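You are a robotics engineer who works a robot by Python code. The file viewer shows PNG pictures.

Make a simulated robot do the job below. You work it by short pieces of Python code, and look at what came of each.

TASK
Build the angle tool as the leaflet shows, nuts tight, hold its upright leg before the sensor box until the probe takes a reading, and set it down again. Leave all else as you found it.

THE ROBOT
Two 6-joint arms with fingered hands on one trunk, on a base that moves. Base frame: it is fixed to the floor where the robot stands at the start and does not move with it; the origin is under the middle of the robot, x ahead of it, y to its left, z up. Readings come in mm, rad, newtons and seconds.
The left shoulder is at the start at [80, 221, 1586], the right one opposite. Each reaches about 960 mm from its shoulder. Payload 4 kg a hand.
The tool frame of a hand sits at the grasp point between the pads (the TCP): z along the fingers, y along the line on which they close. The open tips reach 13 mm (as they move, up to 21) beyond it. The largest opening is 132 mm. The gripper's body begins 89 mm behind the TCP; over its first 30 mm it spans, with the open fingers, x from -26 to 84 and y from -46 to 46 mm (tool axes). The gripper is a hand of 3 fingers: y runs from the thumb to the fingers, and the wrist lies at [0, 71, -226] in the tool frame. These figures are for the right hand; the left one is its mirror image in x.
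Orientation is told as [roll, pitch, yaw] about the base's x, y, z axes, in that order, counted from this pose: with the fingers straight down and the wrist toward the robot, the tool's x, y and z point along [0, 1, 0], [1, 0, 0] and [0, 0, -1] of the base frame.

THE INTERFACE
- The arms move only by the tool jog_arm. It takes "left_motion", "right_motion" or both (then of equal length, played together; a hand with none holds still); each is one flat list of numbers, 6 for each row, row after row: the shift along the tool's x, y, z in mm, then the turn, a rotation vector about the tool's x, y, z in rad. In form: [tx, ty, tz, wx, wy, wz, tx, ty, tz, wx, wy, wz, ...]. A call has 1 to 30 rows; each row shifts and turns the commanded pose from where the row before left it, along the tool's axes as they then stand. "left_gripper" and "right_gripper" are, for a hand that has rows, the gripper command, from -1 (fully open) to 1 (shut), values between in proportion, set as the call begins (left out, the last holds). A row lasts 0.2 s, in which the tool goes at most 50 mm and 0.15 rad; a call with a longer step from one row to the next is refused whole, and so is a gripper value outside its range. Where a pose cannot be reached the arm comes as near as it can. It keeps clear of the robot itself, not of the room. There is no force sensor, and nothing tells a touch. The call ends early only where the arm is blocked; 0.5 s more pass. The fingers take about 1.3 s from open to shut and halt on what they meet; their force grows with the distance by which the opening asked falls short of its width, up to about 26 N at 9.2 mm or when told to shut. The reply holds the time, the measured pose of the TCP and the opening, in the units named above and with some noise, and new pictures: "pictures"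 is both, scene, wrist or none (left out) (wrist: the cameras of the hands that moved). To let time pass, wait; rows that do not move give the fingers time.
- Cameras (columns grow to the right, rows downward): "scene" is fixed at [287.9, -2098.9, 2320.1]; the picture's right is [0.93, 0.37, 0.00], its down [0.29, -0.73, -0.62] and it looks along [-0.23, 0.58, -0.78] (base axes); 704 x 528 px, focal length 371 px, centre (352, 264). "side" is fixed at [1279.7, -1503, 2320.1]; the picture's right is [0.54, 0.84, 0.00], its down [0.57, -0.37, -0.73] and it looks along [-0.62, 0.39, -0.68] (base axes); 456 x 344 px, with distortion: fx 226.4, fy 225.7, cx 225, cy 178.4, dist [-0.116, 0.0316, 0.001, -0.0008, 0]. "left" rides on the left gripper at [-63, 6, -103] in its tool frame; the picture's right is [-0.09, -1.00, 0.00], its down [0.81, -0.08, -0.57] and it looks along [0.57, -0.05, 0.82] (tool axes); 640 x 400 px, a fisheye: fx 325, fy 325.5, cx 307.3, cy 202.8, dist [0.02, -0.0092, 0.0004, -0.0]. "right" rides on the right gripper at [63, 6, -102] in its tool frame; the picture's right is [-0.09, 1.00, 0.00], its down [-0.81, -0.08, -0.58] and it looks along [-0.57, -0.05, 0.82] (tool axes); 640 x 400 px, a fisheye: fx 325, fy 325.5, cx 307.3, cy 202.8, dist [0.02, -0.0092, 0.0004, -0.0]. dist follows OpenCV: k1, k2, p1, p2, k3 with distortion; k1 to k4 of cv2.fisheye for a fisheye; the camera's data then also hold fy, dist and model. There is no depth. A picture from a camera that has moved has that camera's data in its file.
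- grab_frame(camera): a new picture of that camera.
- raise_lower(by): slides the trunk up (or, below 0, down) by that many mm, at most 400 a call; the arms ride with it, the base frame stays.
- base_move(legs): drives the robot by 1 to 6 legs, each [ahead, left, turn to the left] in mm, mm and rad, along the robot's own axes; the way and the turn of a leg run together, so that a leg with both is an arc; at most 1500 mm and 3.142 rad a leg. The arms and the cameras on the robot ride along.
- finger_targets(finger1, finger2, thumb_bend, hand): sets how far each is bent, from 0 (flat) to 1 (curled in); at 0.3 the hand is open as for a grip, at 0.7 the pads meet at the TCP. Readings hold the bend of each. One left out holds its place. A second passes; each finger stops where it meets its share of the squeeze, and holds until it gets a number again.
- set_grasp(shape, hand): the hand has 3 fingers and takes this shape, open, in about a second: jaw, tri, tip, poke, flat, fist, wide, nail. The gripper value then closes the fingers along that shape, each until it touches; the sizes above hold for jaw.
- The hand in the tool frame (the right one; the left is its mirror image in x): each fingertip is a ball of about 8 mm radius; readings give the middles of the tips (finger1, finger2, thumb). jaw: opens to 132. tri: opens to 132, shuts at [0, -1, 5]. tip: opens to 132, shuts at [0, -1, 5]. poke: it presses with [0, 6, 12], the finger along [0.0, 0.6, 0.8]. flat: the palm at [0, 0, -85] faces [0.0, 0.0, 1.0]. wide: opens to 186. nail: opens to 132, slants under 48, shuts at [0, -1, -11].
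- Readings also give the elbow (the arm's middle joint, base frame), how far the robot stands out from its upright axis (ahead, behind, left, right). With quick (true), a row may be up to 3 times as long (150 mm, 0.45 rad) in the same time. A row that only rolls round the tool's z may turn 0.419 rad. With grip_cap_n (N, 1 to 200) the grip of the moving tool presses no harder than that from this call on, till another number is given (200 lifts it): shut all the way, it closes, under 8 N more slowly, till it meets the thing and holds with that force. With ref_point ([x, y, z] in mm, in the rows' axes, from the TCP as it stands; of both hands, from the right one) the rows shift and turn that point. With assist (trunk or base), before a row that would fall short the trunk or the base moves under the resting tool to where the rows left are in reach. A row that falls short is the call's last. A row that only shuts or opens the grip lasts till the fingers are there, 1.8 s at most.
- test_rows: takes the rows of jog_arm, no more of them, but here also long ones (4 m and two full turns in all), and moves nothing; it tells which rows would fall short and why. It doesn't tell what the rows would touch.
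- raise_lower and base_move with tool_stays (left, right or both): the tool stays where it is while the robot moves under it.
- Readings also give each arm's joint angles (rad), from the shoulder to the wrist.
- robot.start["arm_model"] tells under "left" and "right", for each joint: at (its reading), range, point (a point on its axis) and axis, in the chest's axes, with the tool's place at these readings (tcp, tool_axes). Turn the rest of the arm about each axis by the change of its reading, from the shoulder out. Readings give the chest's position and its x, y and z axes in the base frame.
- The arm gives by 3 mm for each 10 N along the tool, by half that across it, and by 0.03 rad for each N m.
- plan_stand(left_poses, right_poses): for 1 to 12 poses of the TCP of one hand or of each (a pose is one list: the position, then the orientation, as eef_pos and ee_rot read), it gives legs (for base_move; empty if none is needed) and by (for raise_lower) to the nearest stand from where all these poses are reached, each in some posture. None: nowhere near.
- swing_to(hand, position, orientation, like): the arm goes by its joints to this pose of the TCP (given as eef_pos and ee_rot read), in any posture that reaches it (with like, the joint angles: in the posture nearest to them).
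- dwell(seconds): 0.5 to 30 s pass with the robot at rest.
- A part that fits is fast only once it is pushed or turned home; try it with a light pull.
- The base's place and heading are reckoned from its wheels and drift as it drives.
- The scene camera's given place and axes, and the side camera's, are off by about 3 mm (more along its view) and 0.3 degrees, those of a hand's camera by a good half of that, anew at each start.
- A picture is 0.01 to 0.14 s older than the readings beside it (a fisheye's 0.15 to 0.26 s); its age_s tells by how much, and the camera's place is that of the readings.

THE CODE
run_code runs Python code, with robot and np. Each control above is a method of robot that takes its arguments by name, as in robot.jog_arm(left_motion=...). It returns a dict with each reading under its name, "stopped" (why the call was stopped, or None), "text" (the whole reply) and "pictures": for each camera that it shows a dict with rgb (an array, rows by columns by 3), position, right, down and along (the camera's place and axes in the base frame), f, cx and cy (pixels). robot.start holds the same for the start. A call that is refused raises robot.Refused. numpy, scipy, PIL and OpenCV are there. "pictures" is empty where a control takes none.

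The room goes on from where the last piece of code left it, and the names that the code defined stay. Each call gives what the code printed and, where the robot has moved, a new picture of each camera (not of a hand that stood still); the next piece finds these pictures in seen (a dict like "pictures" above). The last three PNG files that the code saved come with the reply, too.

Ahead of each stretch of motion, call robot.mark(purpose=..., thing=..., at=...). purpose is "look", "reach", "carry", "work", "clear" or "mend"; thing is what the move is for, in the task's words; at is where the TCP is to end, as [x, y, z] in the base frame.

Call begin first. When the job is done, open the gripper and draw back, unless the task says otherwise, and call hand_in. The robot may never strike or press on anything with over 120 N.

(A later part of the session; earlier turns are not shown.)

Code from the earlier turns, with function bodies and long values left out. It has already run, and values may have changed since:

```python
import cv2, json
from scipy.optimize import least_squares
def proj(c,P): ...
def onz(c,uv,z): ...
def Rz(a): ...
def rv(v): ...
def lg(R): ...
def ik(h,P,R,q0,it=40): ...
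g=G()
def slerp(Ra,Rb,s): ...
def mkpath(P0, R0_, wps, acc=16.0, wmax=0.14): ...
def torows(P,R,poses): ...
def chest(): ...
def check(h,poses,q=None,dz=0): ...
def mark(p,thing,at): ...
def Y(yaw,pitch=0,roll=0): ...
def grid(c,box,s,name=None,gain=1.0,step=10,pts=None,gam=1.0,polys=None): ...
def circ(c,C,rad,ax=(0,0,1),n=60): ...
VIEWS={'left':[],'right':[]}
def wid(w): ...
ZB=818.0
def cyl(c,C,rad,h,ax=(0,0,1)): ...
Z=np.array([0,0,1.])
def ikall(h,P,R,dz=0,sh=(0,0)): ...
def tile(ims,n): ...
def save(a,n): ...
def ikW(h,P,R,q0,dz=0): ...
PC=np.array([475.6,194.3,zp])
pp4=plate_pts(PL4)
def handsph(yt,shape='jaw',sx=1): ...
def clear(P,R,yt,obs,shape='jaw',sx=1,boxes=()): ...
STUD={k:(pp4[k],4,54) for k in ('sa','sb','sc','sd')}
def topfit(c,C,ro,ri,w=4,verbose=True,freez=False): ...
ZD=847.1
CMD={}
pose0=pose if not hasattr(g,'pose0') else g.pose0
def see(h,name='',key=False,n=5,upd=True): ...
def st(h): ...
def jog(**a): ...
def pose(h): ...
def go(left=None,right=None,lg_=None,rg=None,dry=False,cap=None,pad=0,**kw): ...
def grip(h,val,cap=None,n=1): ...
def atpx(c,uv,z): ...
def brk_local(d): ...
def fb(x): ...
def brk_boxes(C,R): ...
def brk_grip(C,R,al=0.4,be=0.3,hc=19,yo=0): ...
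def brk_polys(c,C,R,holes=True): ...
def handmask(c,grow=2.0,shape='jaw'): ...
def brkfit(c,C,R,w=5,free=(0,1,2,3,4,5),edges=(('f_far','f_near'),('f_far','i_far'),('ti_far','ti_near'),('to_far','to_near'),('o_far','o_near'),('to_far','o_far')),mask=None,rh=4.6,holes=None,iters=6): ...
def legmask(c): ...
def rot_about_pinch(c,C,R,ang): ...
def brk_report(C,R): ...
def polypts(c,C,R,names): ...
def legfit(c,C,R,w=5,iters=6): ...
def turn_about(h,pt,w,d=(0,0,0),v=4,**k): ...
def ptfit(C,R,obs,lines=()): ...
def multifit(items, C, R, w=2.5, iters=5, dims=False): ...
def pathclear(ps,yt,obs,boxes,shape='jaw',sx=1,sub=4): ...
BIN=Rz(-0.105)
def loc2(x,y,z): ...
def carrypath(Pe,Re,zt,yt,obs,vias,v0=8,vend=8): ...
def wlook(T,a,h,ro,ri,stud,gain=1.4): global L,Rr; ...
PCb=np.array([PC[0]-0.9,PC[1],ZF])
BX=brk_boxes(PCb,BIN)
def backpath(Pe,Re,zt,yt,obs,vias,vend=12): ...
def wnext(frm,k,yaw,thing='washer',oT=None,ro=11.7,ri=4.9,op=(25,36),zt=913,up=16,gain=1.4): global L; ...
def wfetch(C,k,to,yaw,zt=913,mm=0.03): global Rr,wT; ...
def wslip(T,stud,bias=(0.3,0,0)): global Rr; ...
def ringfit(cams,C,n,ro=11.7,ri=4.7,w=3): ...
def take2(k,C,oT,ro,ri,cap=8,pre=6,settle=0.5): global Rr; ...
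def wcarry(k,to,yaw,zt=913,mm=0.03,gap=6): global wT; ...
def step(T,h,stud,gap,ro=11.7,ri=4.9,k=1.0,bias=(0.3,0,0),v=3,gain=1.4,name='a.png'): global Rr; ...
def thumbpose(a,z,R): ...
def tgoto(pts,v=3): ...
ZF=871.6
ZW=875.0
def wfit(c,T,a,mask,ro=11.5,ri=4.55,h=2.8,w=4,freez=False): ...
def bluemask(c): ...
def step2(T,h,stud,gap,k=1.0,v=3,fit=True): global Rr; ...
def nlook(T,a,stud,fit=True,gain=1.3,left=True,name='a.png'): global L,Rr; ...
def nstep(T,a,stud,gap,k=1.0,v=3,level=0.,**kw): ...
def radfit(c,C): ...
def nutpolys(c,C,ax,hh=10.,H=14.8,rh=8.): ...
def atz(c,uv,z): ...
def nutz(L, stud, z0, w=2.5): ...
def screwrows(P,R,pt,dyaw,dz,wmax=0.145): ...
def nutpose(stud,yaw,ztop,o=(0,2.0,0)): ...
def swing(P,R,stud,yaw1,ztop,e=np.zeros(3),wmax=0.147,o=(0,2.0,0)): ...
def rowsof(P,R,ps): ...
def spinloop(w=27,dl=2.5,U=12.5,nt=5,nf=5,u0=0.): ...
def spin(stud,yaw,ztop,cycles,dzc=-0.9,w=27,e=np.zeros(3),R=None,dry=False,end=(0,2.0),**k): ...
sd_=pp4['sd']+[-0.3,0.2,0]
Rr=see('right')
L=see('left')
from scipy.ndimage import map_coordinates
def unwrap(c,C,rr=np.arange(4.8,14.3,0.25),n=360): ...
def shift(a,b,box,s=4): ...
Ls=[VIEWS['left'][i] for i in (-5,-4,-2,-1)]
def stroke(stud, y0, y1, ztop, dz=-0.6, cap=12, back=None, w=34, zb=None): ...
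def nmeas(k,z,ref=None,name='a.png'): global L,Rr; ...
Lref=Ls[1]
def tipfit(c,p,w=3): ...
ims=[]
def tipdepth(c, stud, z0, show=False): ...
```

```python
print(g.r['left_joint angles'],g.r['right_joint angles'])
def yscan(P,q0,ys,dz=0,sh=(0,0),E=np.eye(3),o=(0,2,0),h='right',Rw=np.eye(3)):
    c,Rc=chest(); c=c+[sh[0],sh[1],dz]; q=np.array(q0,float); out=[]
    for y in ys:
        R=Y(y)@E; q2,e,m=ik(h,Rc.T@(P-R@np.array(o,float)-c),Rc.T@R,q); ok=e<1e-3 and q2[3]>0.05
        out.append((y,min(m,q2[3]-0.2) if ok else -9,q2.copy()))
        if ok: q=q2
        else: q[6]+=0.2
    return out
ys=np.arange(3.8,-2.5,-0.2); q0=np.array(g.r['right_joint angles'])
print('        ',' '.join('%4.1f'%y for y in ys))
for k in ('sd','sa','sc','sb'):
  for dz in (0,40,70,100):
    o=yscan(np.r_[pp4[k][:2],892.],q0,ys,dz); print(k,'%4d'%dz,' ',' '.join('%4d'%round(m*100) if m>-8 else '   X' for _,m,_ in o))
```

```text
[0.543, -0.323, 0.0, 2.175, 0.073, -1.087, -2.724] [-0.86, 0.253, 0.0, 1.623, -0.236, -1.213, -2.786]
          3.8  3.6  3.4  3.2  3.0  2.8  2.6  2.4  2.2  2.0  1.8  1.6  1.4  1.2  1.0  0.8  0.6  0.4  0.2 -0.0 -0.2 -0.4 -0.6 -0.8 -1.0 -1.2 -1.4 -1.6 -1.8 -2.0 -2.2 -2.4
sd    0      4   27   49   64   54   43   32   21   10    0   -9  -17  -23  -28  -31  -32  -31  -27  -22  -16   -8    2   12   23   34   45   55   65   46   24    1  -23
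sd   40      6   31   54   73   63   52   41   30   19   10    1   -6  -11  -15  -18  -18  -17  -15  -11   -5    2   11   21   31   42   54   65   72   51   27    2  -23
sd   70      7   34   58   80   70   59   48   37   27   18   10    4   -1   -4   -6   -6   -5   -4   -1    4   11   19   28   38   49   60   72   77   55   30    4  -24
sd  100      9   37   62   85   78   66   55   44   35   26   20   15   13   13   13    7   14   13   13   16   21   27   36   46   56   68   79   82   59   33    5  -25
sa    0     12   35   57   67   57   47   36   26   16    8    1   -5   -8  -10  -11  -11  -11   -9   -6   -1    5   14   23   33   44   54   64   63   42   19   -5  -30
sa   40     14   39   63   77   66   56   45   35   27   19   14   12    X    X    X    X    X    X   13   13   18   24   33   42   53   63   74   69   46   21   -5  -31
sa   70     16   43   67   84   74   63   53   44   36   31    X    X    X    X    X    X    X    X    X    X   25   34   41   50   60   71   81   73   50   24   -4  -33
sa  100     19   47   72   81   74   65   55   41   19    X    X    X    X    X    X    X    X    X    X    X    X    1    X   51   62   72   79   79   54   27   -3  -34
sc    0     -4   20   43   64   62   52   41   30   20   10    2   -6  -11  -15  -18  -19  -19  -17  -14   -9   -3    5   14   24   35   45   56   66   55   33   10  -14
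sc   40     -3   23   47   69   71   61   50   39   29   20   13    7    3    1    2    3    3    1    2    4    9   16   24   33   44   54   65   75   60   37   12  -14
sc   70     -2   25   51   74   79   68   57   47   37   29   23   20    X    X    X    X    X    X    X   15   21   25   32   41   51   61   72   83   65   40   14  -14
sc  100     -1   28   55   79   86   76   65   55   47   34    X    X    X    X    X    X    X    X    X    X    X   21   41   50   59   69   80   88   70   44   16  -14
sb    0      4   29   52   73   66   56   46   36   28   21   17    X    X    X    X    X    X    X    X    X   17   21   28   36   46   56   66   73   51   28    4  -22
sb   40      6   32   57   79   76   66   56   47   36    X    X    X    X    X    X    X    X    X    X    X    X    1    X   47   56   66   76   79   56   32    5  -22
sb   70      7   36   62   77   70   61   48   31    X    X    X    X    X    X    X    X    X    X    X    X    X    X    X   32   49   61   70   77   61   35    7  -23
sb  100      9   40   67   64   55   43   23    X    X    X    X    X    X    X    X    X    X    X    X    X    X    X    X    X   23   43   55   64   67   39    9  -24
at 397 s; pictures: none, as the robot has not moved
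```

```python
def fullsph(P,R,yt,sx,shape='jaw'):
    s=handsph(yt,shape,sx); body=[(x*sx,y,z,26) for x in (0,) for y in (-20,0,20) for z in (-112,-135)]+[(0,10,-150,46),(0,40,-190,46),(0,71,-226,50),(63*sx,6,-112,22),(45*sx,6,-135,15)]
    s=np.r_[s,np.array(body,float)]; return np.c_[P+s[:,:3]@R.T,s[:,3]]
def sgap(a,b): return float((np.linalg.norm(a[:,None,:3]-b[None,:,:3],axis=2)-a[:,None,3]-b[None,:,3]).min())
nl_=np.array([-259,0,156.]); nl_/=np.linalg.norm(nl_)
def leafgap(a): 
    m=(a[:,1]>100)&(a[:,1]<580); return float(((a[m,:3]-[600,0,821])@nl_-a[m,3]).min())
RS={}
for k,yy in (('sd',np.arange(2.1,3.8,0.4)),('sa-',np.arange(2.0,3.8,0.3)),('sa+',np.arange(-2.1,-0.1,0.3)),('sb',(-2.05,-1.68,-1.15)),('sc',(-2.05,-1.68,-1.15))):
    RS[k]=np.vstack([fullsph(np.r_[pp4[k[:2]][:2],z],Y(y),24,1) for y in yy for z in (890,)])
RS['sbspin']=np.vstack([fullsph(np.r_[pp4['sb'][:2],890]+Y(-1.68)@np.array([u,v,0]),Y(-1.68),22,1) for u in (-12,12) for v in (-10,10)])
ex,ey=BIN[:,0],BIN[:,1]; ql=np.array(g.r['left_joint angles']); res=[]
for side in (1,-1):
  for al in (0.5,0.8,1.1,1.35):
    for be in (-0.25,0,0.25):
      for (ly,lz) in ((66,52),(70,30),(70,18)):
        zt=-ey*np.sin(al)-Z*np.cos(al); yt_=ex*side; R=np.c_[np.cross(yt_,zt),yt_,zt]; R=rv(np.cross(ex,zt)*be)@R
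        tip=PCb+ex*67.8+ey*ly+Z*lz; P_=tip-R@np.array([0,0,4.5])
        S=fullsph(P_,R,10,-1); q,e,m=ikW('left',P_,R,ql)
        fl=clear(P_,R,20,{},'jaw',-1,{'flat':BX['flat']})[0]
        res.append((side,al,be,ly,lz,round(m,2) if e<1e-3 else -9,round(leafgap(S)),round(fl),{k:round(sgap(S,v)) for k,v in RS.items()}))
for r in res:
    if r[5]>0.1 and r[6]>10 and r[7]>2: print(r)
```

```text
at 397 s; pictures: none, as the robot has not moved
```

```python
for r in res:
    if r[3]==70 and r[4]==30: print(r)
```

```text
(1, 0.5, -0.25, 70, 30, np.float64(-0.38), 63, 15, {'sd': 50, 'sa-': 14, 'sa+': -8, 'sb': -22, 'sc': 32, 'sbspin': -33})
(1, 0.5, 0, 70, 30, np.float64(-0.49), 55, 20, {'sd': 62, 'sa-': 18, 'sa+': 11, 'sb': -10, 'sc': 35, 'sbspin': -18})
(1, 0.5, 0.25, 70, 30, np.float64(-0.49), 12, 17, {'sd': 66, 'sa-': 23, 'sa+': 24, 'sb': -8, 'sc': 33, 'sbspin': -16})
(1, 0.8, -0.25, 70, 30, np.float64(-0.38), 59, 17, {'sd': 63, 'sa-': 19, 'sa+': 7, 'sb': -8, 'sc': 42, 'sbspin': -17})
(1, 0.8, 0, 70, 30, np.float64(-0.44), 42, 20, {'sd': 67, 'sa-': 24, 'sa+': 22, 'sb': -5, 'sc': 42, 'sbspin': -15})
(1, 0.8, 0.25, 70, 30, -9, -12, 16, {'sd': 69, 'sa-': 29, 'sa+': 33, 'sb': -2, 'sc': 41, 'sbspin': -10})
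(1, 1.1, -0.25, 70, 30, np.float64(-0.35), 54, 19, {'sd': 65, 'sa-': 22, 'sa+': 18, 'sb': -7, 'sc': 41, 'sbspin': -16})
(1, 1.1, 0, 70, 30, -9, 10, 19, {'sd': 68, 'sa-': 28, 'sa+': 29, 'sb': -3, 'sc': 42, 'sbspin': -11})
(1, 1.1, 0.25, 70, 30, -9, -41, 16, {'sd': 69, 'sa-': 34, 'sa+': 38, 'sb': 0, 'sc': 40, 'sbspin': -5})
(1, 1.35, -0.25, 70, 30, -9, 31, 18, {'sd': 66, 'sa-': 24, 'sa+': 23, 'sb': -6, 'sc': 40, 'sbspin': -15})
(1, 1.35, 0, 70, 30, -9, -20, 18, {'sd': 67, 'sa-': 31, 'sa+': 33, 'sb': -2, 'sc': 42, 'sbspin': -9})
(1, 1.35, 0.25, 70, 30, -9, -67, 17, {'sd': 68, 'sa-': 35, 'sa+': 40, 'sb': 1, 'sc': 41, 'sbspin': -3})
(-1, 0.5, -0.25, 70, 30, np.float64(-0.46), 66, 9, {'sd': 44, 'sa-': -13, 'sa+': -5, 'sb': -16, 'sc': 28, 'sbspin': -18})
(-1, 0.5, 0, 70, 30, np.float64(-0.39), 57, 13, {'sd': 52, 'sa-': 9, 'sa+': 6, 'sb': -16, 'sc': 30, 'sbspin': -13})
(-1, 0.5, 0.25, 70, 30, np.float64(-0.37), 44, 18, {'sd': 56, 'sa-': 15, 'sa+': 16, 'sb': -19, 'sc': 32, 'sbspin': -18})
(-1, 0.8, -0.25, 70, 30, np.float64(-0.46), 63, 8, {'sd': 53, 'sa-': 10, 'sa+': 6, 'sb': -18, 'sc': 32, 'sbspin': -17})
(-1, 0.8, 0, 70, 30, np.float64(-0.42), 52, 11, {'sd': 58, 'sa-': 15, 'sa+': 19, 'sb': -15, 'sc': 33, 'sbspin': -15})
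(-1, 0.8, 0.25, 70, 30, np.float64(-0.42), 40, 15, {'sd': 60, 'sa-': 20, 'sa+': 31, 'sb': -12, 'sc': 33, 'sbspin': -15})
(-1, 1.1, -0.25, 70, 30, np.float64(-0.47), 58, 8, {'sd': 57, 'sa-': 15, 'sa+': 12, 'sb': -14, 'sc': 33, 'sbspin': -13})
(-1, 1.1, 0, 70, 30, np.float64(-0.46), 46, 10, {'sd': 60, 'sa-': 20, 'sa+': 24, 'sb': -10, 'sc': 33, 'sbspin': -16})
(-1, 1.1, 0.25, 70, 30, np.float64(-0.51), 29, 13, {'sd': 60, 'sa-': 26, 'sa+': 34, 'sb': -6, 'sc': 34, 'sbspin': -11})
(-1, 1.35, -0.25, 70, 30, np.float64(-0.48), 51, 10, {'sd': 61, 'sa-': 18, 'sa+': 18, 'sb': -12, 'sc': 33, 'sbspin': -17})
(-1, 1.35, 0, 70, 30, np.float64(-0.53), 38, 11, {'sd': 61, 'sa-': 25, 'sa+': 29, 'sb': -7, 'sc': 34, 'sbspin': -14})
(-1, 1.35, 0.25, 70, 30, np.float64(-0.71), 13, 12, {'sd': 62, 'sa-': 30, 'sa+': 35, 'sb': -3, 'sc': 36, 'sbspin': -7})
at 397 s; pictures: none, as the robot has not moved
```

```python
res=[]
for side in (1,-1):   # +1: fingers on top, thumb below
  for az in (-1.3,-0.9,-0.5):
    for pit in (0.3,0.45):
      for (lx,ly) in ((-40,68),):
        zt=BIN@np.array([np.cos(az)*np.cos(pit),np.sin(az)*np.cos(pit),-np.sin(pit)]); up=Z-zt*(Z@zt); up/=np.linalg.norm(up); yt_=up*side; R=np.c_[np.cross(yt_,zt),yt_,zt]
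        P_=PCb+ex*lx+ey*ly+Z*(-2.3)-R@np.array([0,0,4.5]); S=fullsph(P_,R,10,-1)
        al=ikall('left',P_,R); 
        print(side,az,pit,[(q.round(1).tolist(),round(float(m),2)) for q,m in al if m>-0.3],'bench',round((S[:,2]-S[:,3]).min()-ZB),{k:round(sgap(S,v)) for k,v in RS.items()})
```

```text
1 -1.3 0.3 [([0.6, 0.1, 0.0, 1.5, 0.5, -1.8, -2.0], 0.17)] bench 11 {'sd': 42, 'sa-': -5, 'sa+': -4, 'sb': 23, 'sc': 57, 'sbspin': 27}
1 -1.3 0.45 [([0.6, 0.0, 0.0, 1.6, 0.4, -1.8, -1.9], 0.17)] bench 20 {'sd': 40, 'sa-': -8, 'sa+': -9, 'sb': 20, 'sc': 56, 'sbspin': 25}
1 -0.9 0.3 [([0.7, -0.1, 0.0, 1.7, 0.6, -1.7, -1.7], 0.33)] bench 11 {'sd': 38, 'sa-': -7, 'sa+': -6, 'sb': 28, 'sc': 61, 'sbspin': 27}
1 -0.9 0.45 [([0.6, -0.1, 0.0, 1.8, 0.4, -1.7, -1.6], 0.3), ([0.6, -0.1, 0.0, 1.8, -2.7, 1.7, 1.6], 0.15)] bench 20 {'sd': 36, 'sa-': -11, 'sa+': -10, 'sb': 24, 'sc': 60, 'sbspin': 27}
1 -0.5 0.3 [([0.7, -0.3, 0.0, 1.9, 0.6, -1.4, -1.3], 0.59), ([0.7, -0.3, 0.0, 1.9, -2.6, 1.4, 1.8], 0.27)] bench 11 {'sd': 34, 'sa-': -10, 'sa+': -11, 'sb': 32, 'sc': 57, 'sbspin': 31}
1 -0.5 0.45 [([0.6, -0.3, 0.0, 2.0, 0.4, -1.5, -1.2], 0.5), ([0.6, -0.3, 0.0, 2.0, -2.7, 1.5, 2.0], 0.11)] bench 20 {'sd': 31, 'sa-': -13, 'sa+': -14, 'sb': 29, 'sc': 56, 'sbspin': 31}
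-1 -1.3 0.3 [([0.7, 0.3, 0.0, 0.8, 1.7, -2.2, 1.3], -0.22), ([0.7, 0.3, 0.0, 0.8, -1.4, 2.2, -1.9], -0.22)] bench -2 {'sd': 43, 'sa-': -5, 'sa+': -4, 'sb': 32, 'sc': 61, 'sbspin': 37}
-1 -1.3 0.45 [([0.7, 0.2, 0.0, 1.0, 1.7, -2.2, 1.4], -0.15), ([0.7, 0.2, 0.0, 1.0, -1.5, 2.2, -1.8], -0.15)] bench 21 {'sd': 42, 'sa-': -10, 'sa+': -9, 'sb': 30, 'sc': 59, 'sbspin': 37}
-1 -0.9 0.3 [([0.8, 0.0, 0.0, 1.2, 1.9, -1.9, 1.3], 0.07), ([0.8, 0.0, 0.0, 1.2, -1.3, 1.9, -1.8], 0.07)] bench -2 {'sd': 43, 'sa-': -5, 'sa+': -5, 'sb': 33, 'sc': 61, 'sbspin': 36}
-1 -0.9 0.45 [([0.8, -0.0, 0.0, 1.4, 1.8, -1.9, 1.4], 0.14), ([0.8, -0.0, 0.0, 1.4, -1.4, 1.9, -1.8], 0.14)] bench 21 {'sd': 41, 'sa-': -9, 'sa+': -10, 'sb': 31, 'sc': 59, 'sbspin': 35}
-1 -0.5 0.3 [([0.8, -0.3, 0.0, 1.4, 2.0, -1.6, 1.2], 0.4), ([0.8, -0.3, 0.0, 1.4, -1.2, 1.6, -2.0], 0.4)] bench -2 {'sd': 43, 'sa-': -8, 'sa+': -7, 'sb': 33, 'sc': 61, 'sbspin': 34}
-1 -0.5 0.45 [([0.8, -0.3, 0.0, 1.6, 1.8, -1.5, 1.3], 0.5), ([0.8, -0.3, 0.0, 1.6, -1.3, 1.5, -1.9], 0.5)] bench 21 {'sd': 40, 'sa-': -11, 'sa+': -11, 'sb': 31, 'sc': 59, 'sbspin': 34}
at 397 s; pictures: none, as the robot has not moved
```

```python
def lhold(lx,ly,az,pit,roll=0):
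    zt=BIN@np.array([np.cos(az)*np.cos(pit),np.sin(az)*np.cos(pit),-np.sin(pit)]); up=Z-zt*(Z@zt); up/=np.linalg.norm(up); R=np.c_[np.cross(up,zt),up,zt]
    return PCb+ex*lx+ey*ly+Z*(ZF-2.4-PCb[2])-R@np.array([0,-0.5,4.5]),R
def rsph(k,y,spin_=False,yt=23): 
    if spin_: return np.vstack([fullsph(np.r_[pp4[k][:2],891]+Y(y)@np.array([u,v,0]),Y(y),20,1) for u in (-12,12) for v in (-10,10)])
    return fullsph(np.r_[pp4[k][:2],891],Y(y),yt,1)
for lx,ly,az,pit in ((-39,67,-0.9,0.3),(-36,69,-1.3,0.3),(36,69,-1.3,0.3),(36,69,-1.5,0.3),(36,67,-1.0,0.3)):
    P_,R=lhold(lx,ly,az,pit); S=fullsph(P_,R,10,-1); q,e,m=ikW('left',P_,R,[0.6,0,0,1.6,0.5,-1.7,-1.9])
    print((lx,ly,az,pit),q.round(2),round(m,2),'leaf',round(leafgap(S)),'leg',round(clear(P_,R,16,{},'jaw',-1,{'leg':BX['leg']})[0]))
    for k,yy in (('sa',np.arange(2.0,3.85,0.2)),('sa',np.arange(-2.1,-0.1,0.2)),('sb',(-2.05,-1.85,-1.68,-1.4,-1.15))):
        print('   ',k,' '.join('%.1f:%d/%d'%(y,sgap(S,rsph(k,y)),sgap(S,rsph(k,y,True))) for y in yy))
```

```text
(-39, 67, -0.9, 0.3) [ 0.7  -0.13  0.    1.73  0.57 -1.67 -1.66] 0.34 leaf 145 leg 82
    sa 2.0:-5/-11 2.2:-5/-12 2.4:-9/-8 2.6:-6/-17 2.8:-1/-13 3.0:2/-6 3.2:7/-2 3.4:11/-2 3.6:16/0 3.8:17/5
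    sa -2.1:9/-2 -1.9:5/-7 -1.7:0/-10 -1.5:-2/-9 -1.3:-3/-15 -1.1:-7/-8 -0.9:-6/-11 -0.7:0/-13 -0.5:4/-7 -0.3:9/-1
    sb -2.0:47/35 -1.9:43/31 -1.7:39/26 -1.4:32/20 -1.1:26/14
(-36, 69, -1.3, 0.3) [ 0.63  0.09  0.    1.5   0.52 -1.83 -1.96] 0.17 leaf 140 leg 81
    sa 2.0:-1/-14 2.2:-4/-8 2.4:-3/-13 2.6:0/-11 2.8:2/-7 3.0:5/-1 3.2:10/-1 3.4:15/1 3.6:16/4 3.8:12/1
    sa -2.1:6/-6 -1.9:0/-11 -1.7:-3/-6 -1.5:-2/-11 -1.3:-3/-10 -1.1:-3/-8 -0.9:0/-11 -0.7:6/-5 -0.5:9/-1 -0.3:13/3
    sb -2.0:44/30 -1.9:40/28 -1.7:36/23 -1.4:26/12 -1.1:20/8
(36, 69, -1.3, 0.3) [ 0.53  0.25  0.    1.3   0.54 -1.74 -1.89] 0.27 leaf 79 leg 9
    sa 2.0:37/22 2.2:42/26 2.4:40/29 2.6:36/23 2.8:31/18 3.0:27/15 3.2:21/8 3.4:15/2 3.6:11/0 3.8:9/2
    sa -2.1:13/1 -1.9:18/5 -1.7:26/12 -1.5:34/21 -1.3:43/27 -1.1:38/23 -0.9:33/22 -0.7:29/17 -0.5:25/12 -0.3:22/9
    sb -2.0:0/-10 -1.9:-4/-16 -1.7:-8/-11 -1.4:-6/-13 -1.1:1/-10
(36, 69, -1.5, 0.3) [ 0.49  0.36  0.    1.14  0.5  -1.78 -2.06] 0.23 leaf 70 leg 9
    sa 2.0:37/23 2.2:42/26 2.4:41/30 2.6:36/24 2.8:32/19 3.0:27/15 3.2:23/10 3.4:18/5 3.6:14/3 3.8:11/6
    sa -2.1:17/4 -1.9:23/9 -1.7:30/17 -1.5:38/26 -1.3:44/27 -1.1:39/23 -0.9:34/21 -0.7:29/18 -0.5:25/13 -0.3:22/9
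    sb -2.0:-1/-9 -1.9:-3/-13 -1.7:-6/-8 -1.4:-3/-13 -1.1:3/-8
(36, 67, -1.0, 0.3) [ 0.56  0.08  0.    1.51  0.57 -1.64 -1.63] 0.37 leaf 81 leg 7
    sa 2.0:28/15 2.2:33/23 2.4:35/22 2.6:35/22 2.8:30/17 3.0:23/10 3.2:16/2 3.4:10/-3 3.6:5/-5 3.8:3/-5
    sa -2.1:3/-5 -1.9:8/-4 -1.7:15/1 -1.5:23/9 -1.3:32/18 -1.1:33/22 -0.9:32/20 -0.7:28/16 -0.5:23/10 -0.3:17/5
    sb -2.0:-2/-14 -1.9:-6/-15 -1.7:-11/-17 -1.4:-11/-12 -1.1:-3/-15
at 397 s; pictures: none, as the robot has not moved
```

```python
PA,RA=lhold(35,69,-1.4,0.3); Pl,Rl=pose('left'); print(np.linalg.norm(lg(RA@Rl.T)),PA,Pl)
pre=PA-RA[:,2]*45+[0,0,-10]; pre2=PA-ey*(-32)+[0,0,1.5]
hz=RA[:,2].copy(); hz[2]=0; hz/=np.linalg.norm(hz); pre=PA-hz*30+[0,0,1]
w=[(np.array([470,345,905.]),slerp(Rl,RA,0.55),45,40),(pre-hz*18+[0,0,8],RA,45,12),(pre,RA,8)]
ps=mkpath(Pl,Rl,w); print(len(ps),check('left',ps))
Pr,Rq=pose('right'); SR=fullsph(Pr,Rq,26,1)
for i,(p,r) in enumerate(ps):
    yt=max(19,74-10*max(0,i-1)); S=fullsph(p,r,yt,-1); print(i,yt,'bench',round((S[:,2]-S[:,3]).min()-ZB),'leaf',round(leafgap(S)),'right',round(sgap(S,SR)),'brk',clear(p,r,yt,{},'jaw',-1,BX)[0].__round__(1))
for d in (30,20,10,0): print(d,clear(PA-hz*d+[0,0,0.5],RA,19,{'disc':(np.r_[PC[:2],ZD],62,26)},'jaw',-1,BX))
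```

```text
1.3824403595265025 [516.466 263.394 871.008] [409.253 351.426 886.13 ]
14 {'margin': np.float64(0.2), 'err': np.float64(0.0), 'dq': np.float64(0.13), 'q': array([ 0.57,  0.34,  0.  ,  1.16,  0.51, -1.78, -2.03])}
0 74 bench 49 leaf 139 right 114 brk 53.0
1 74 bench 45 leaf 134 right 109 brk 47.3
2 64 bench 42 leaf 132 right 111 brk 37.9
3 54 bench 41 leaf 130 right 109 brk 38.6
4 44 bench 44 leaf 129 right 107 brk 44.8
5 34 bench 49 leaf 128 right 108 brk 50.5
6 24 bench 53 leaf 124 right 111 brk 53.4
7 19 bench 50 leaf 116 right 110 brk 49.1
8 19 bench 41 leaf 106 right 106 brk 42.8
9 19 bench 32 leaf 95 right 101 brk 37.0
10 19 bench 23 leaf 86 right 96 brk 32.2
11 19 bench 15 leaf 80 right 91 brk 26.7
12 19 bench 11 leaf 77 right 83 brk 18.6
13 19 bench 8 leaf 75 right 77 brk 13.2
30 (12.762164715063463, 'flat')
20 (9.576400145446893, 'flat')
10 (7.824728292981341, 'flat')
0 (6.836979840361824, 'flat')
at 397 s; pictures: none, as the robot has not moved
```

```python
mark('reach','angle bracket',PA)
w=[(np.array([470,345,905.]),slerp(Rl,RA,0.55),45,40),(pre-hz*18+[0,0,10],RA,45,12),(pre+[0,0,2],RA,8)]
go(left=w,lg_=wid(22),pad=1)
L=see('left',upd=False)
pl=brk_polys(L,PCb,BIN)+[circ(L,pp4[k],3) for k in STUD]
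save(grid(L,(0,0,640,400),2,gain=1.2,step=50,polys=pl),'a.png'); print(L['tips'])
```

```text
left t 401.3 P [513.1 292.9 874.1] e [-1.4 -0.4  0.1] rpy [ 0.015 -1.272 -1.516] w 21.3 stopped None
loc  81 rms 0.39 Pt [513.38 294.22 873.97] d [ 0.28  1.11 -0.5 ] rpy [ 0.015 -1.272 -1.515]
[[-12.2  18.5   4.8]
 [ 11.7  19.3   5.9]
 [  0.1 -20.    3.6]]
at 401 s; pictures: scene, left, side, a.png
```

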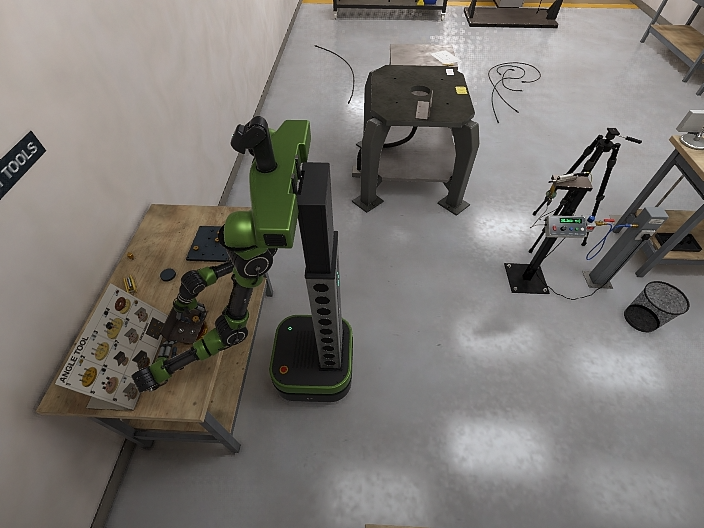

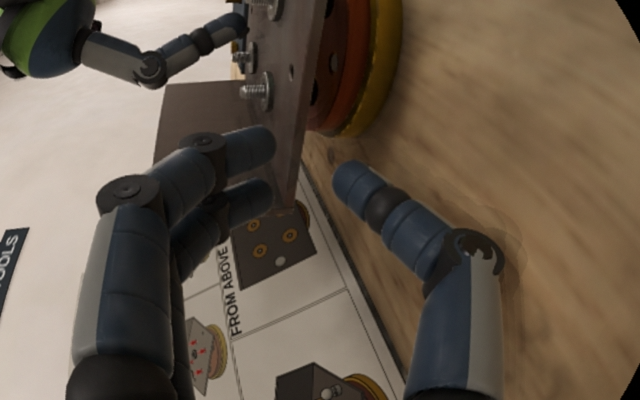

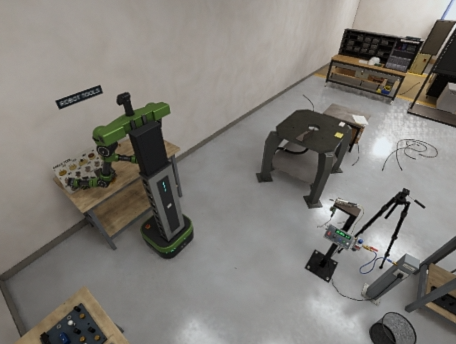

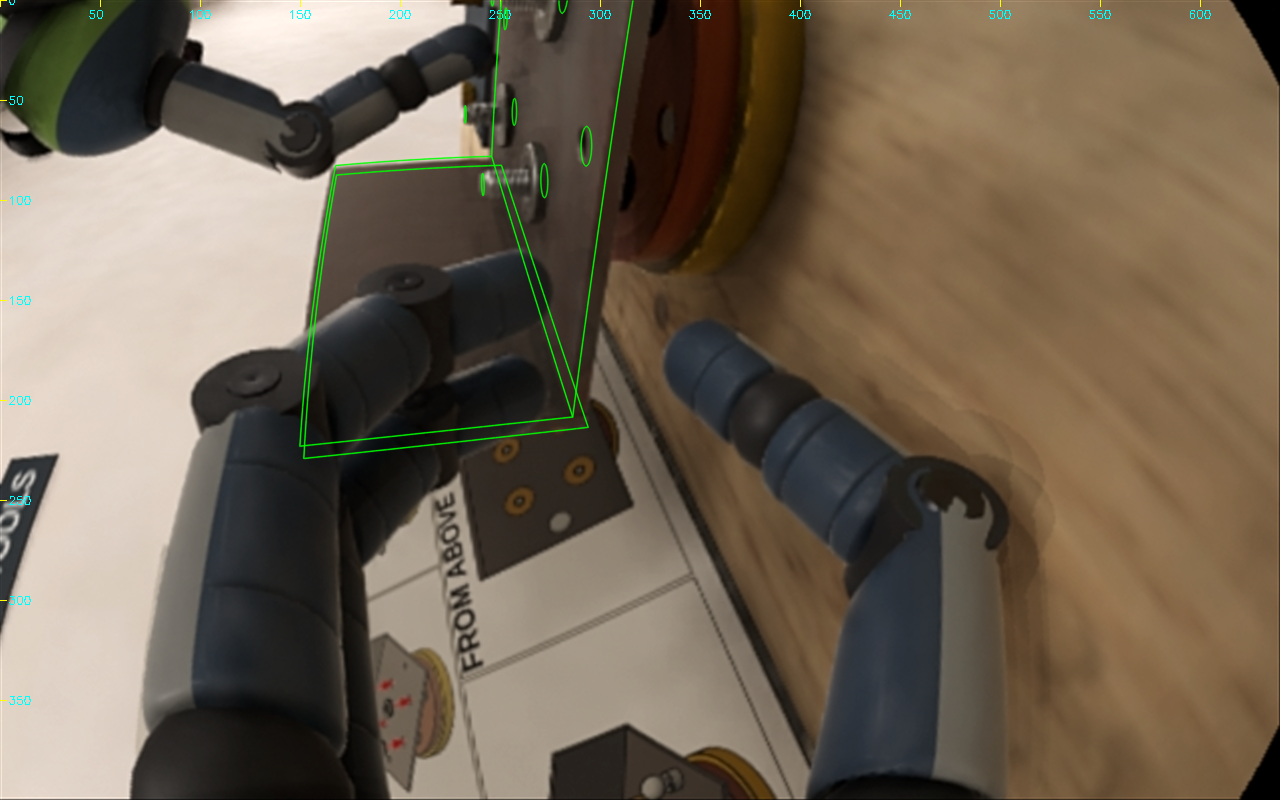

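```python
P,R=pose('left'); d=PA-L['Pt']
go(left=[(P+d,R,8)],pad=1)
mark('work','angle bracket',PA)
grip('left',1,cap=16,n=1)
L=see('left',upd=False); Rr=see('right',upd=False)
pl=brk_polys(L,PCb,BIN)+[circ(L,pp4[k],3) for k in STUD]
save(grid(L,(150,0,450,260),4,gain=1.4,step=20,polys=pl),'a.png'); print(L['tips'])
print([(k,(tipfit(Rr,pp4[k])-pp4[k])[:2].round(2).tolist()) for k in ('sa','sc')],(topfit(Rr,np.r_[pp4['sd'][:2],894.2],12.6,4.3,w=4,verbose=False)-pp4['sd'])[:2].round(2),tipdepth(Rr,pp4['sd'],894.2))
```

```text
left t 402.8 P [516.7 261.  871.5] e [-0.8 -1.5  0.4] rpy [ 0.008 -1.273 -1.509] w 21.3 stopped None
left t 404.6 P [517.4 260.7 872. ] e [-0.2 -1.8  0.9] rpy [ 0.011 -1.274 -1.512] w 3.3 stopped None
[[-12.3, 7.5, 5.0], [11.6, 6.1, 5.6], [-0.4, -11.3, 3.2]]
loc  27 rms 0.52 Pt [516.57 261.78 872.05] d [-0.99  1.3  -0.8 ] rpy [ 0.011 -1.274 -1.512]
loc  313 rms 0.25 Pt [450.29 169.38 894.15] d [ 1.3   0.36 -0.82] rpy [-0.001 -0.001 -2.633]
[[-12.3   7.5   5. ]
 [ 11.6   6.1   5.6]
 [ -0.4 -11.3   3.2]]
[('sa', [-0.1, -0.41]), ('sc', [0.54, 0.23])] [ 0.31 -0.3 ] (5.69, 0.29)
at 405 s; pictures: scene, left, side, a.png
```

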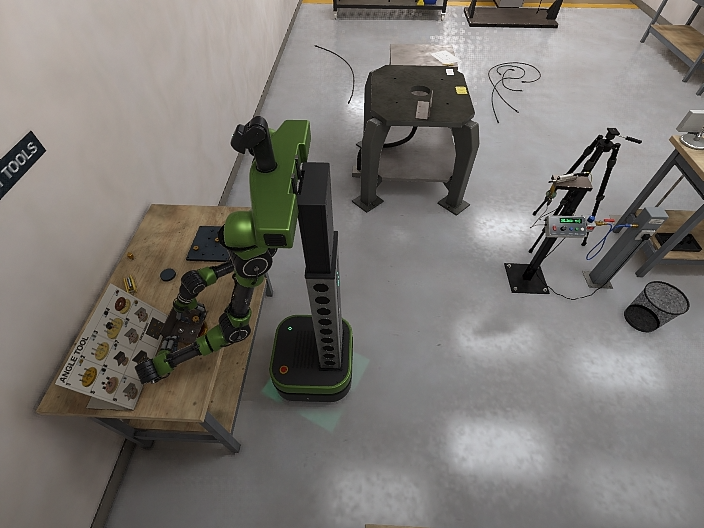

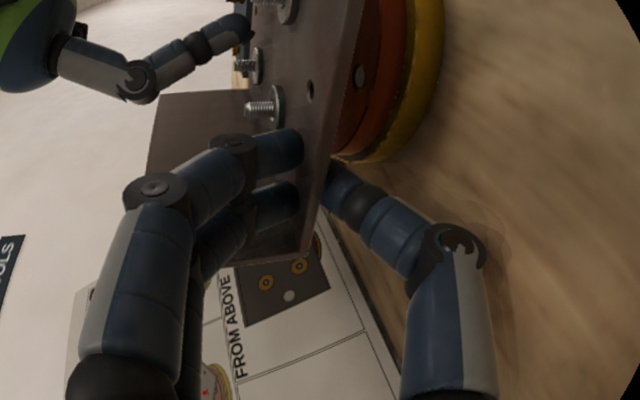

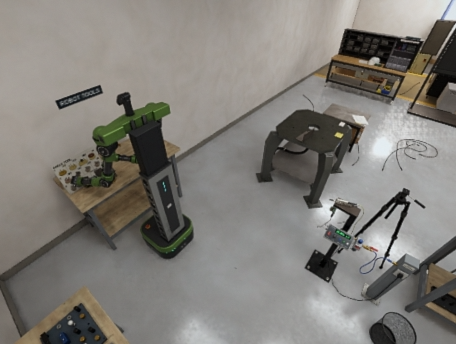

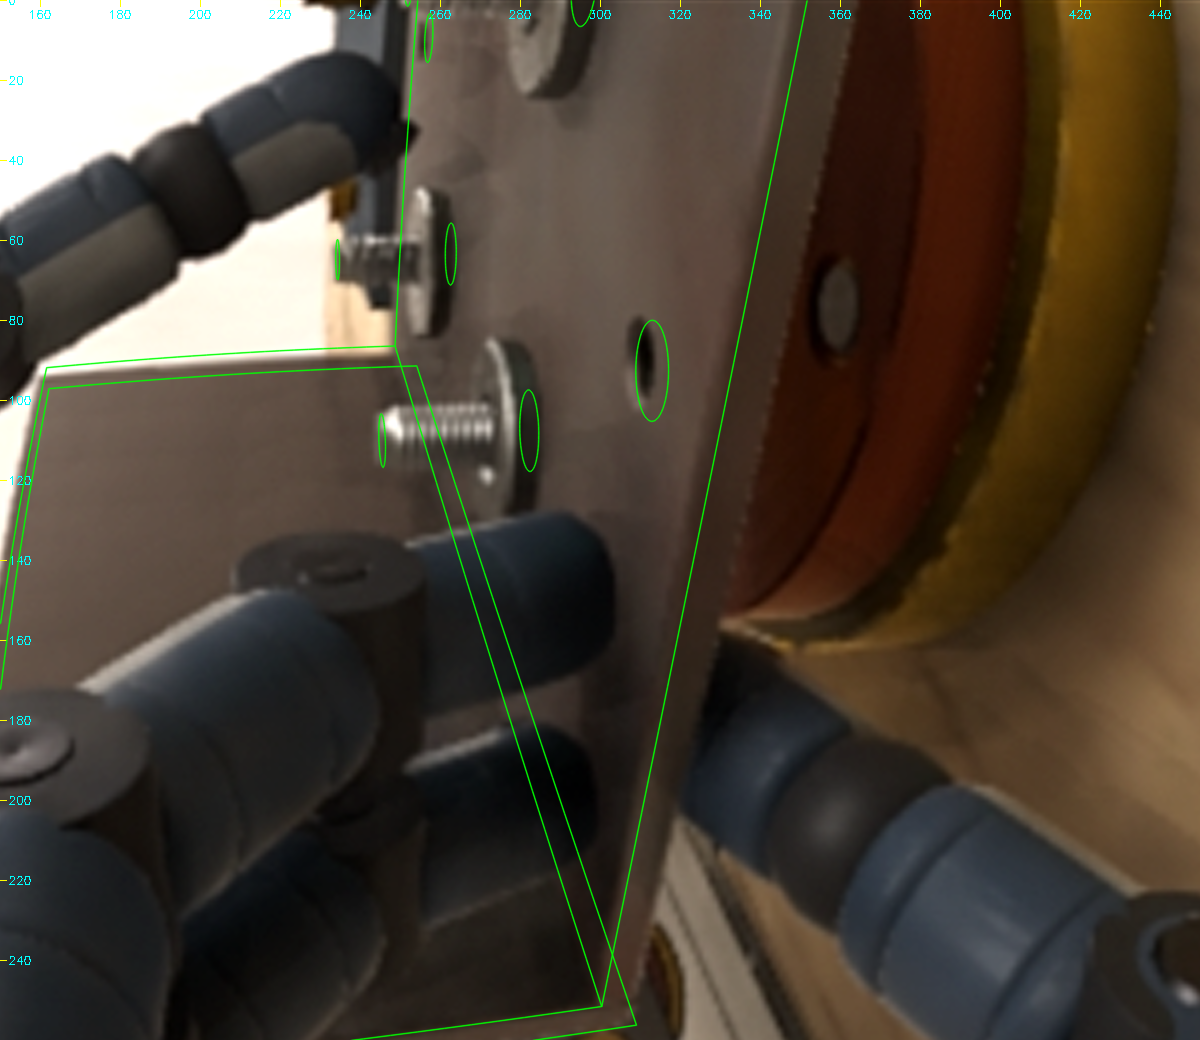

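```python
ims=[]
for v in VIEWS['left'][-2:]:
    u=proj(v,pp4['sb']-[0,0,8]); s_=np.linalg.norm(v['position']-pp4['sb'])/150
    ims.append(grid(v,(u[0]-30/s_,u[1]-35/s_,u[0]+75/s_,u[1]+30/s_),7*s_,gain=1.5,step=10,polys=cyl(v,np.r_[pp4['sb'][:2],ZF],11.6,ZW-ZF)+[circ(v,pp4['sb'],3),circ(v,PCb+ey*63.95+[0,0,ZF-PCb[2]],4.2)]))
save(tile(ims,2),'a.png')
```

```text
at 405 s; pictures: a.png
```

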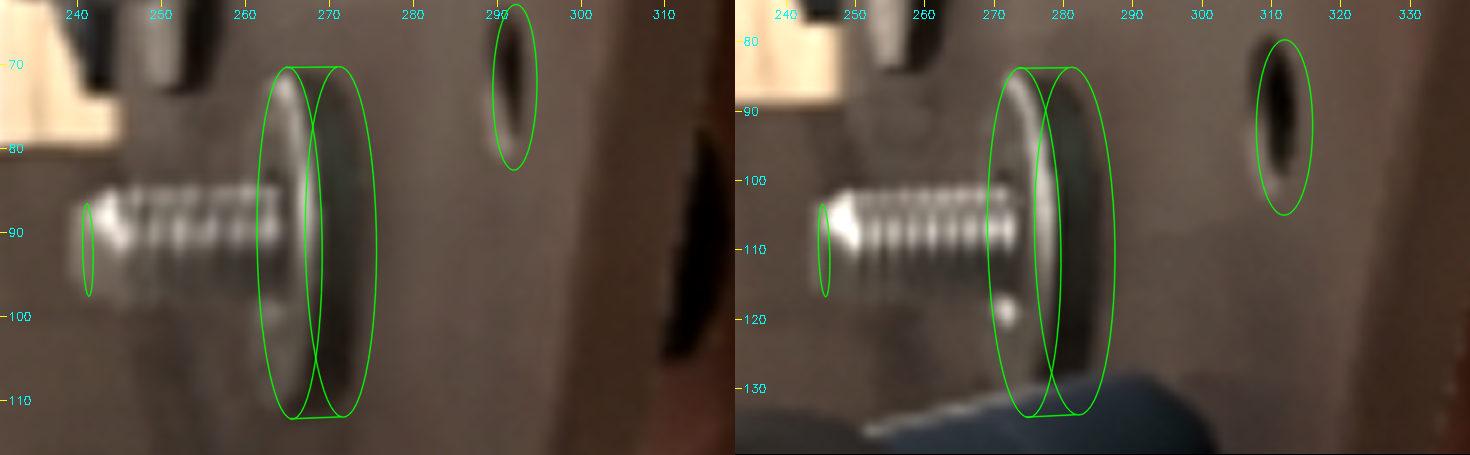

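```python
def spinloop(w=27,dl=1.3,dy=4.2,U=12.5,nt=5,nf=5,u0=0.):
    yf=w/2+7.85; yth=-(w/2+9.1); Dt=21.35-dl; Df=20.35-dl
    a=np.linspace(np.arcsin((u0+U)/Dt),np.arcsin((u0-U)/Dt),nt+1); T=[(Dt*np.sin(p),yth+Dt*np.cos(p)-dy) for p in a]
    F=[(u,yf-np.sqrt(Df**2-(abs(u)-12)**2)+dy*(1 if abs(u)>5 else 0.7)) for u in np.linspace(u0-U,u0+U,nf+1)]
    return np.array(T+F)
def spin(stud,yaw,ztop,cycles,dzc=-0.9,w=27,e=np.zeros(3),R=None,dry=False,end=(0,2.0),cap=200,**k):
    lp=spinloop(w,**k); R1=Y(yaw) if R is None else R; P,R0=pose('right'); n=len(lp)
    uv=[(lp[0,0]*0.7,-1.0)]+[lp[i%n] for i in range(int(round(cycles*n)))]; uv+=[(uv[-1][0]*0.5,0.5*(end[1])),end,end]
    ps=[(np.r_[stud[:2],ztop+dzc*min(i/n,cycles)]-R1@np.array([u,v,0])-e,R1) for i,(u,v) in enumerate(uv)]
    if dry: return ps
    rows=torows(P,R0,ps)
    for i in range(0,len(rows),30):
        jog(right_motion=[round(float(x),5) for x in rows[i:i+30].ravel()],right_gripper=wid(w),grip_cap_n=cap)
        if g.r['stopped']: break
    st('right'); return ps
print(spinloop().round(1))
def nm(k,z,others=('sa','sc'),name='a.png'):
    global Rr
    Rr=see('right'); C=topfit(Rr,np.r_[pp4[k][:2],z],12.6,4.3,w=4,verbose=False); U=unwrap(Rr,C); rr=np.arange(4.8,14.3,0.25)
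    e=U[(rr>12.4)&(rr<13.2)][...,0].mean(0); D=tipdepth(Rr,C,z)
    print('C',(C-pp4[k]).round(2),'tool',(Rr['Rt'].T@(C-Rr['Pt'])).round(1),'knurl',np.angle(np.fft.rfft(e)[24]).round(2),'depth',D,[(j,(tipfit(Rr,pp4[j])-pp4[j])[:2].round(1).tolist()) for j in others],Rr['tips'].tolist())
    u=proj(Rr,C); grid(Rr,(u[0]-60,u[1]-55,u[0]+60,u[1]+45),6,name,1.5,gam=0.8); return C,D[0]
sd_=pp4['sd']+[0.3,-0.3,0]
mark('work','nut',np.r_[sd_[:2],892])
ps=spin(sd_,3.65,894.0,2,e=np.array([0.3,0,0.]))
nm('sd',893.5)
```

```text
[[ 12.5 -11.1]
 [  7.9  -8.4]
 [  2.7  -6.9]
 [ -2.7  -6.9]
 [ -7.9  -8.4]
 [-12.5 -11.1]
 [-12.5   6.5]
 [ -7.5   7. ]
 [ -2.5   7.8]
 [  2.5   7.8]
 [  7.5   7. ]
 [ 12.5   6.5]]
right t 410.6 P [447.2 170.  891.4] e [-1.1  0.2 -0.8] rpy [-0.002  0.    -2.633] w 25.3 stopped None
loc  301 rms 0.22 Pt [447.53 170.74 891.82] d [0.34 0.24 0.37] rpy [-0.002  0.    -2.633]
   err vs cmd [-0.74  0.92 -0.38] [0.002 0.001 0.   ]
C [ 0.51 -1.58  5.42] tool [ 2.5  2.  -1.7] knurl 1.32 depth (5.71, 0.16) [('sa', [-0.9, -1.8]), ('sc', [0.7, -0.5])] [[11.9, 21.2, 4.9], [-11.9, 20.9, 6.1], [0.4, -22.2, 4.4]]
at 411 s; pictures: scene, right, side, a.png
```

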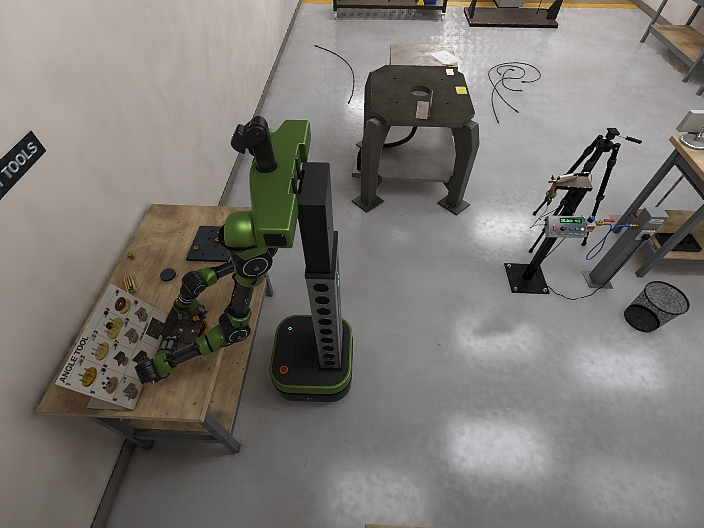

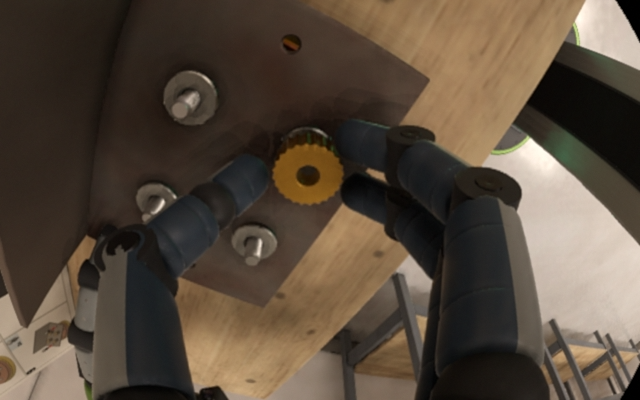

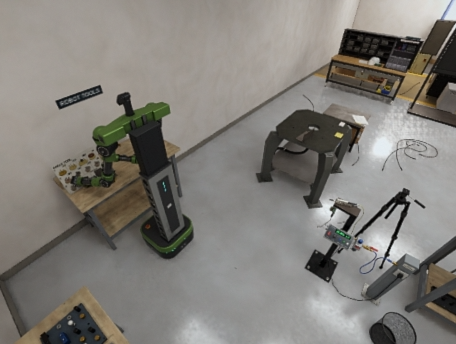

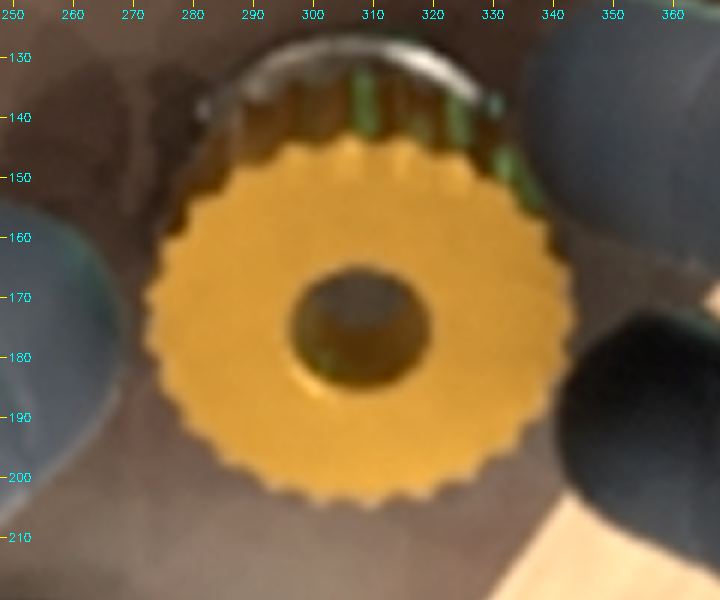

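```python
def rollrows(d,wm):
    n=max(2,int(np.ceil(abs(d)/wm+0.5))); u=np.r_[0.7,np.ones(n-2),0.7]; u=u/u.sum()*d
    return [[0,0,0,0,0,float(x)] for x in u]
def shiftrow(Pw,Rw=None):
    P,R=pose('right'); return list(R.T@(Pw-P))+(list(lg(R.T@Rw)) if Rw is not None else [0,0,0])
def flat(rows): return [round(float(x),5) for r in rows for x in r]
def fwd(cen,y0,y1,z,cap=12,wm=0.25):
    jog(right_motion=flat([shiftrow(np.r_[cen[:2],z],Y(y0))]+rollrows(y0-y1,wm)),right_gripper=1,grip_cap_n=cap)
    P0,R0=pose0('right'); P,R=CMD['right'][:2] if 'right' in CMD else (P0,R0)
    print('  fwd t %.1f'%g.r['time'],'e',(P0-P).round(1),'yaw err %.3f'%lg(R0@R.T)[2],[t[1] for t in g.r['right_fingertips']],g.r['stopped'])
def back(cen,y1,y0,z,w=32,wm=0.36):
    jog(right_motion=flat([shiftrow(np.r_[cen[:2],z],Y(y1))]+rollrows(y1-y0,wm)),right_gripper=wid(w))
    if g.r['stopped']: print('  back stopped',g.r['stopped'])
cen=pp4['sd']+[0.7,-1.7,0]; z=894.0
print(check('right',[(np.r_[cen[:2],893],Y(y)) for y in np.arange(3.65,2.05,-0.1)]))
for i in range(3):
    fwd(cen,3.65,2.1,z); z-=0.45; back(cen,2.1,3.65,z+0.3)
C,D=nm('sd',892.5)
```

```text
{'margin': np.float64(0.07), 'err': np.float64(0.0), 'dq': np.float64(0.11), 'q': array([-0.94,  0.5 ,  0.  ,  1.25, -0.7 , -1.94, -1.41])}
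  fwd t 412.8 e [-1.  -0.6 -0.1] yaw err -0.004 [13.8, 15.7, -17.8] None
  fwd t 418.3 e [-1.8 -0.1 -0.8] yaw err 0.000 [10.2, 14.6, -20.5] None
  fwd t 423.8 e [ 0.2 -1.1 -0.4] yaw err -0.005 [10.8, 14.1, -20.0] None
loc  284 rms 0.45 Pt [448.42 166.32 892.85] d [ 1.04 -0.67 -0.59] rpy [ 0.002 -0.007 -2.64 ]
   err vs cmd [ 1.2  -1.12 -0.1 ] [-0.005  0.005 -0.007]
C [-0.06 -0.78  4.42] tool [-2.7  0.7  0.4] knurl 0.15 depth (9.83, 0.02) [('sa', [1.3, -2.2]), ('sc', [-1.1, 0.9])] [[12.6, 24.0, 5.6], [-13.0, 25.4, 5.5], [0.6, -24.0, 4.6]]
at 427 s; pictures: scene, right, side, a.png
```

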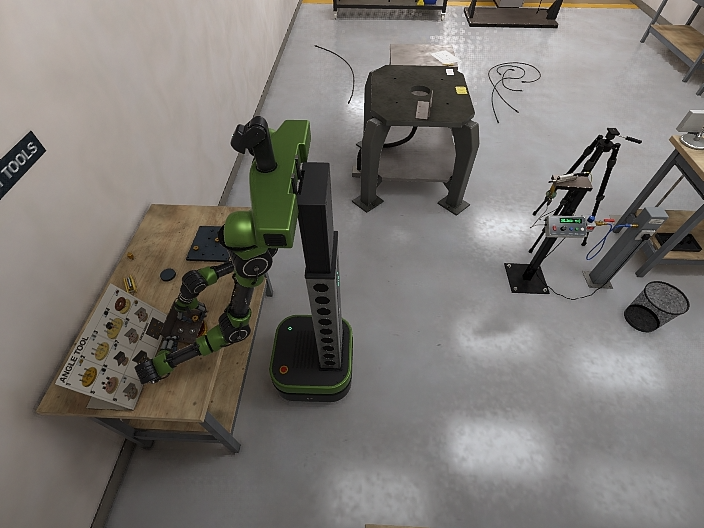

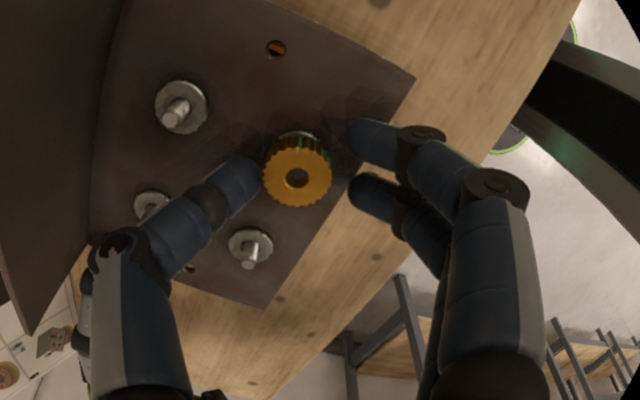

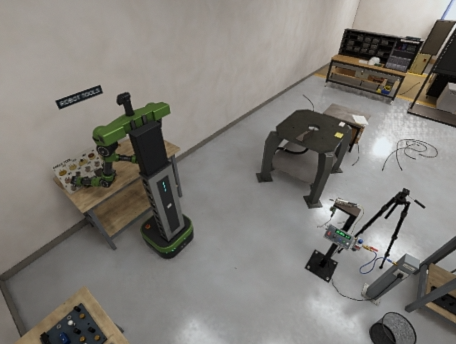

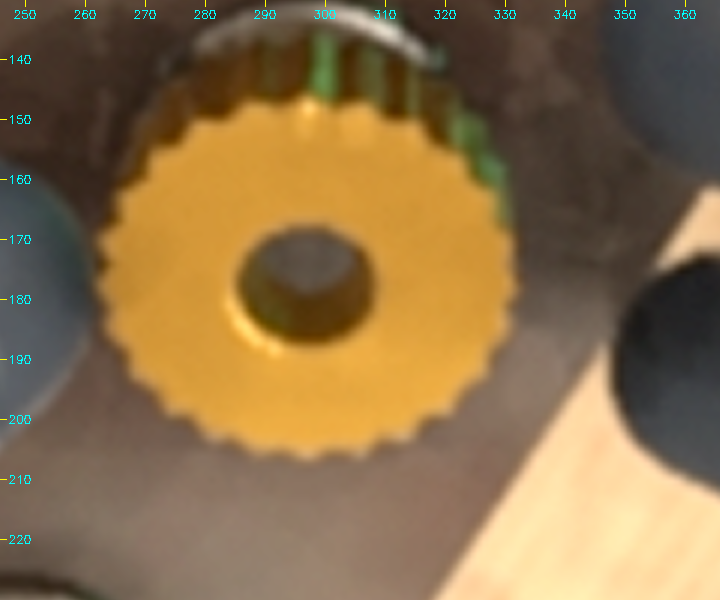

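```python
LOC={'sa':(-25.9,27.93),'sb':(25.9,27.93),'sc':(25.9,-27.93),'sd':(-25.9,-27.93)}
def nutfind(c,z,near):
    im=cv2.GaussianBlur(c['rgb'].astype(np.float32),(0,0),1); m=((im[...,0]>1.9*im[...,2]+10)&(im[...,1]>1.35*im[...,2])&(im[...,0]>0.72*np.percentile(im[...,0][(im[...,0]>1.9*im[...,2]+10)],90))).astype(np.uint8)
    n,lab,stt,cen=cv2.connectedComponentsWithStats(m); u=proj(c,np.r_[near[:2],z])
    k=min([j for j in range(1,n) if stt[j,4]>500],key=lambda j:np.linalg.norm(cen[j]-u)); x,y,w,h=stt[k,:4]
    return topfit(c,onz(c,(x+w/2-0.5,y+h/2-0.5),z),12.6,4.3,w=4,verbose=False)
def setasm(C2,yaw):
    global PC,PCb,BIN,ex,ey,BX
    BIN=Rz(yaw); ex,ey=BIN[:,0],BIN[:,1]; PC=np.r_[C2[:2],PC[2]]; PCb=np.r_[C2[:2],ZF]; BX=brk_boxes(PCb,BIN); g.ay=yaw
    for k,l in LOC.items(): pp4[k]=np.r_[C2[:2]+BIN[:2,:2]@l,888.08]; STUD[k]=(pp4[k],4,54)
def asmfit(pts):
    s=least_squares(lambda x:np.concatenate([x[:2]+Rz(x[2]/100)[:2,:2]@LOC[k]-p[:2] for k,p in pts.items()]),[PC[0],PC[1],-10.])
    print('asm',s.x.round(2),'res',s.fun.round(1)); return s.x[:2],s.x[2]/100
C=nutfind(Rr,893.0,pp4['sd']); print(C-pp4['sd'],tipdepth(Rr,C,893.))
pts={'sd':C,'sc':tipfit(Rr,onz(Rr,(173,117),888.08)),'sa':tipfit(Rr,onz(Rr,(249,262),888.08))}
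setasm(*asmfit(pts))
L=see('left',upd=False)
save(tile([grid(Rr,(100,20,430,320),2.6,gain=1.5,step=20,polys=brk_polys(Rr,PCb,BIN)+[circ(Rr,pp4[k],3) for k in STUD]+[circ(Rr,C,12.6)]),grid(L,(150,0,450,260),3,gain=1.4,step=20,polys=brk_polys(L,PCb,BIN)+[circ(L,pp4[k],3) for k in STUD])],2),'a.png')
```

```text
[ 4.287 -2.697  4.919] (4.55, 0.22)
asm [478.14 193.17  -4.91] res [ 0.1  0.1 -0.1  0.   0.  -0.1]
loc  27 rms 0.45 Pt [516.84 262.92 872.84] d [ 1.16 -0.42  0.43] rpy [ 0.004 -1.273 -1.504]
at 427 s; pictures: a.png
```

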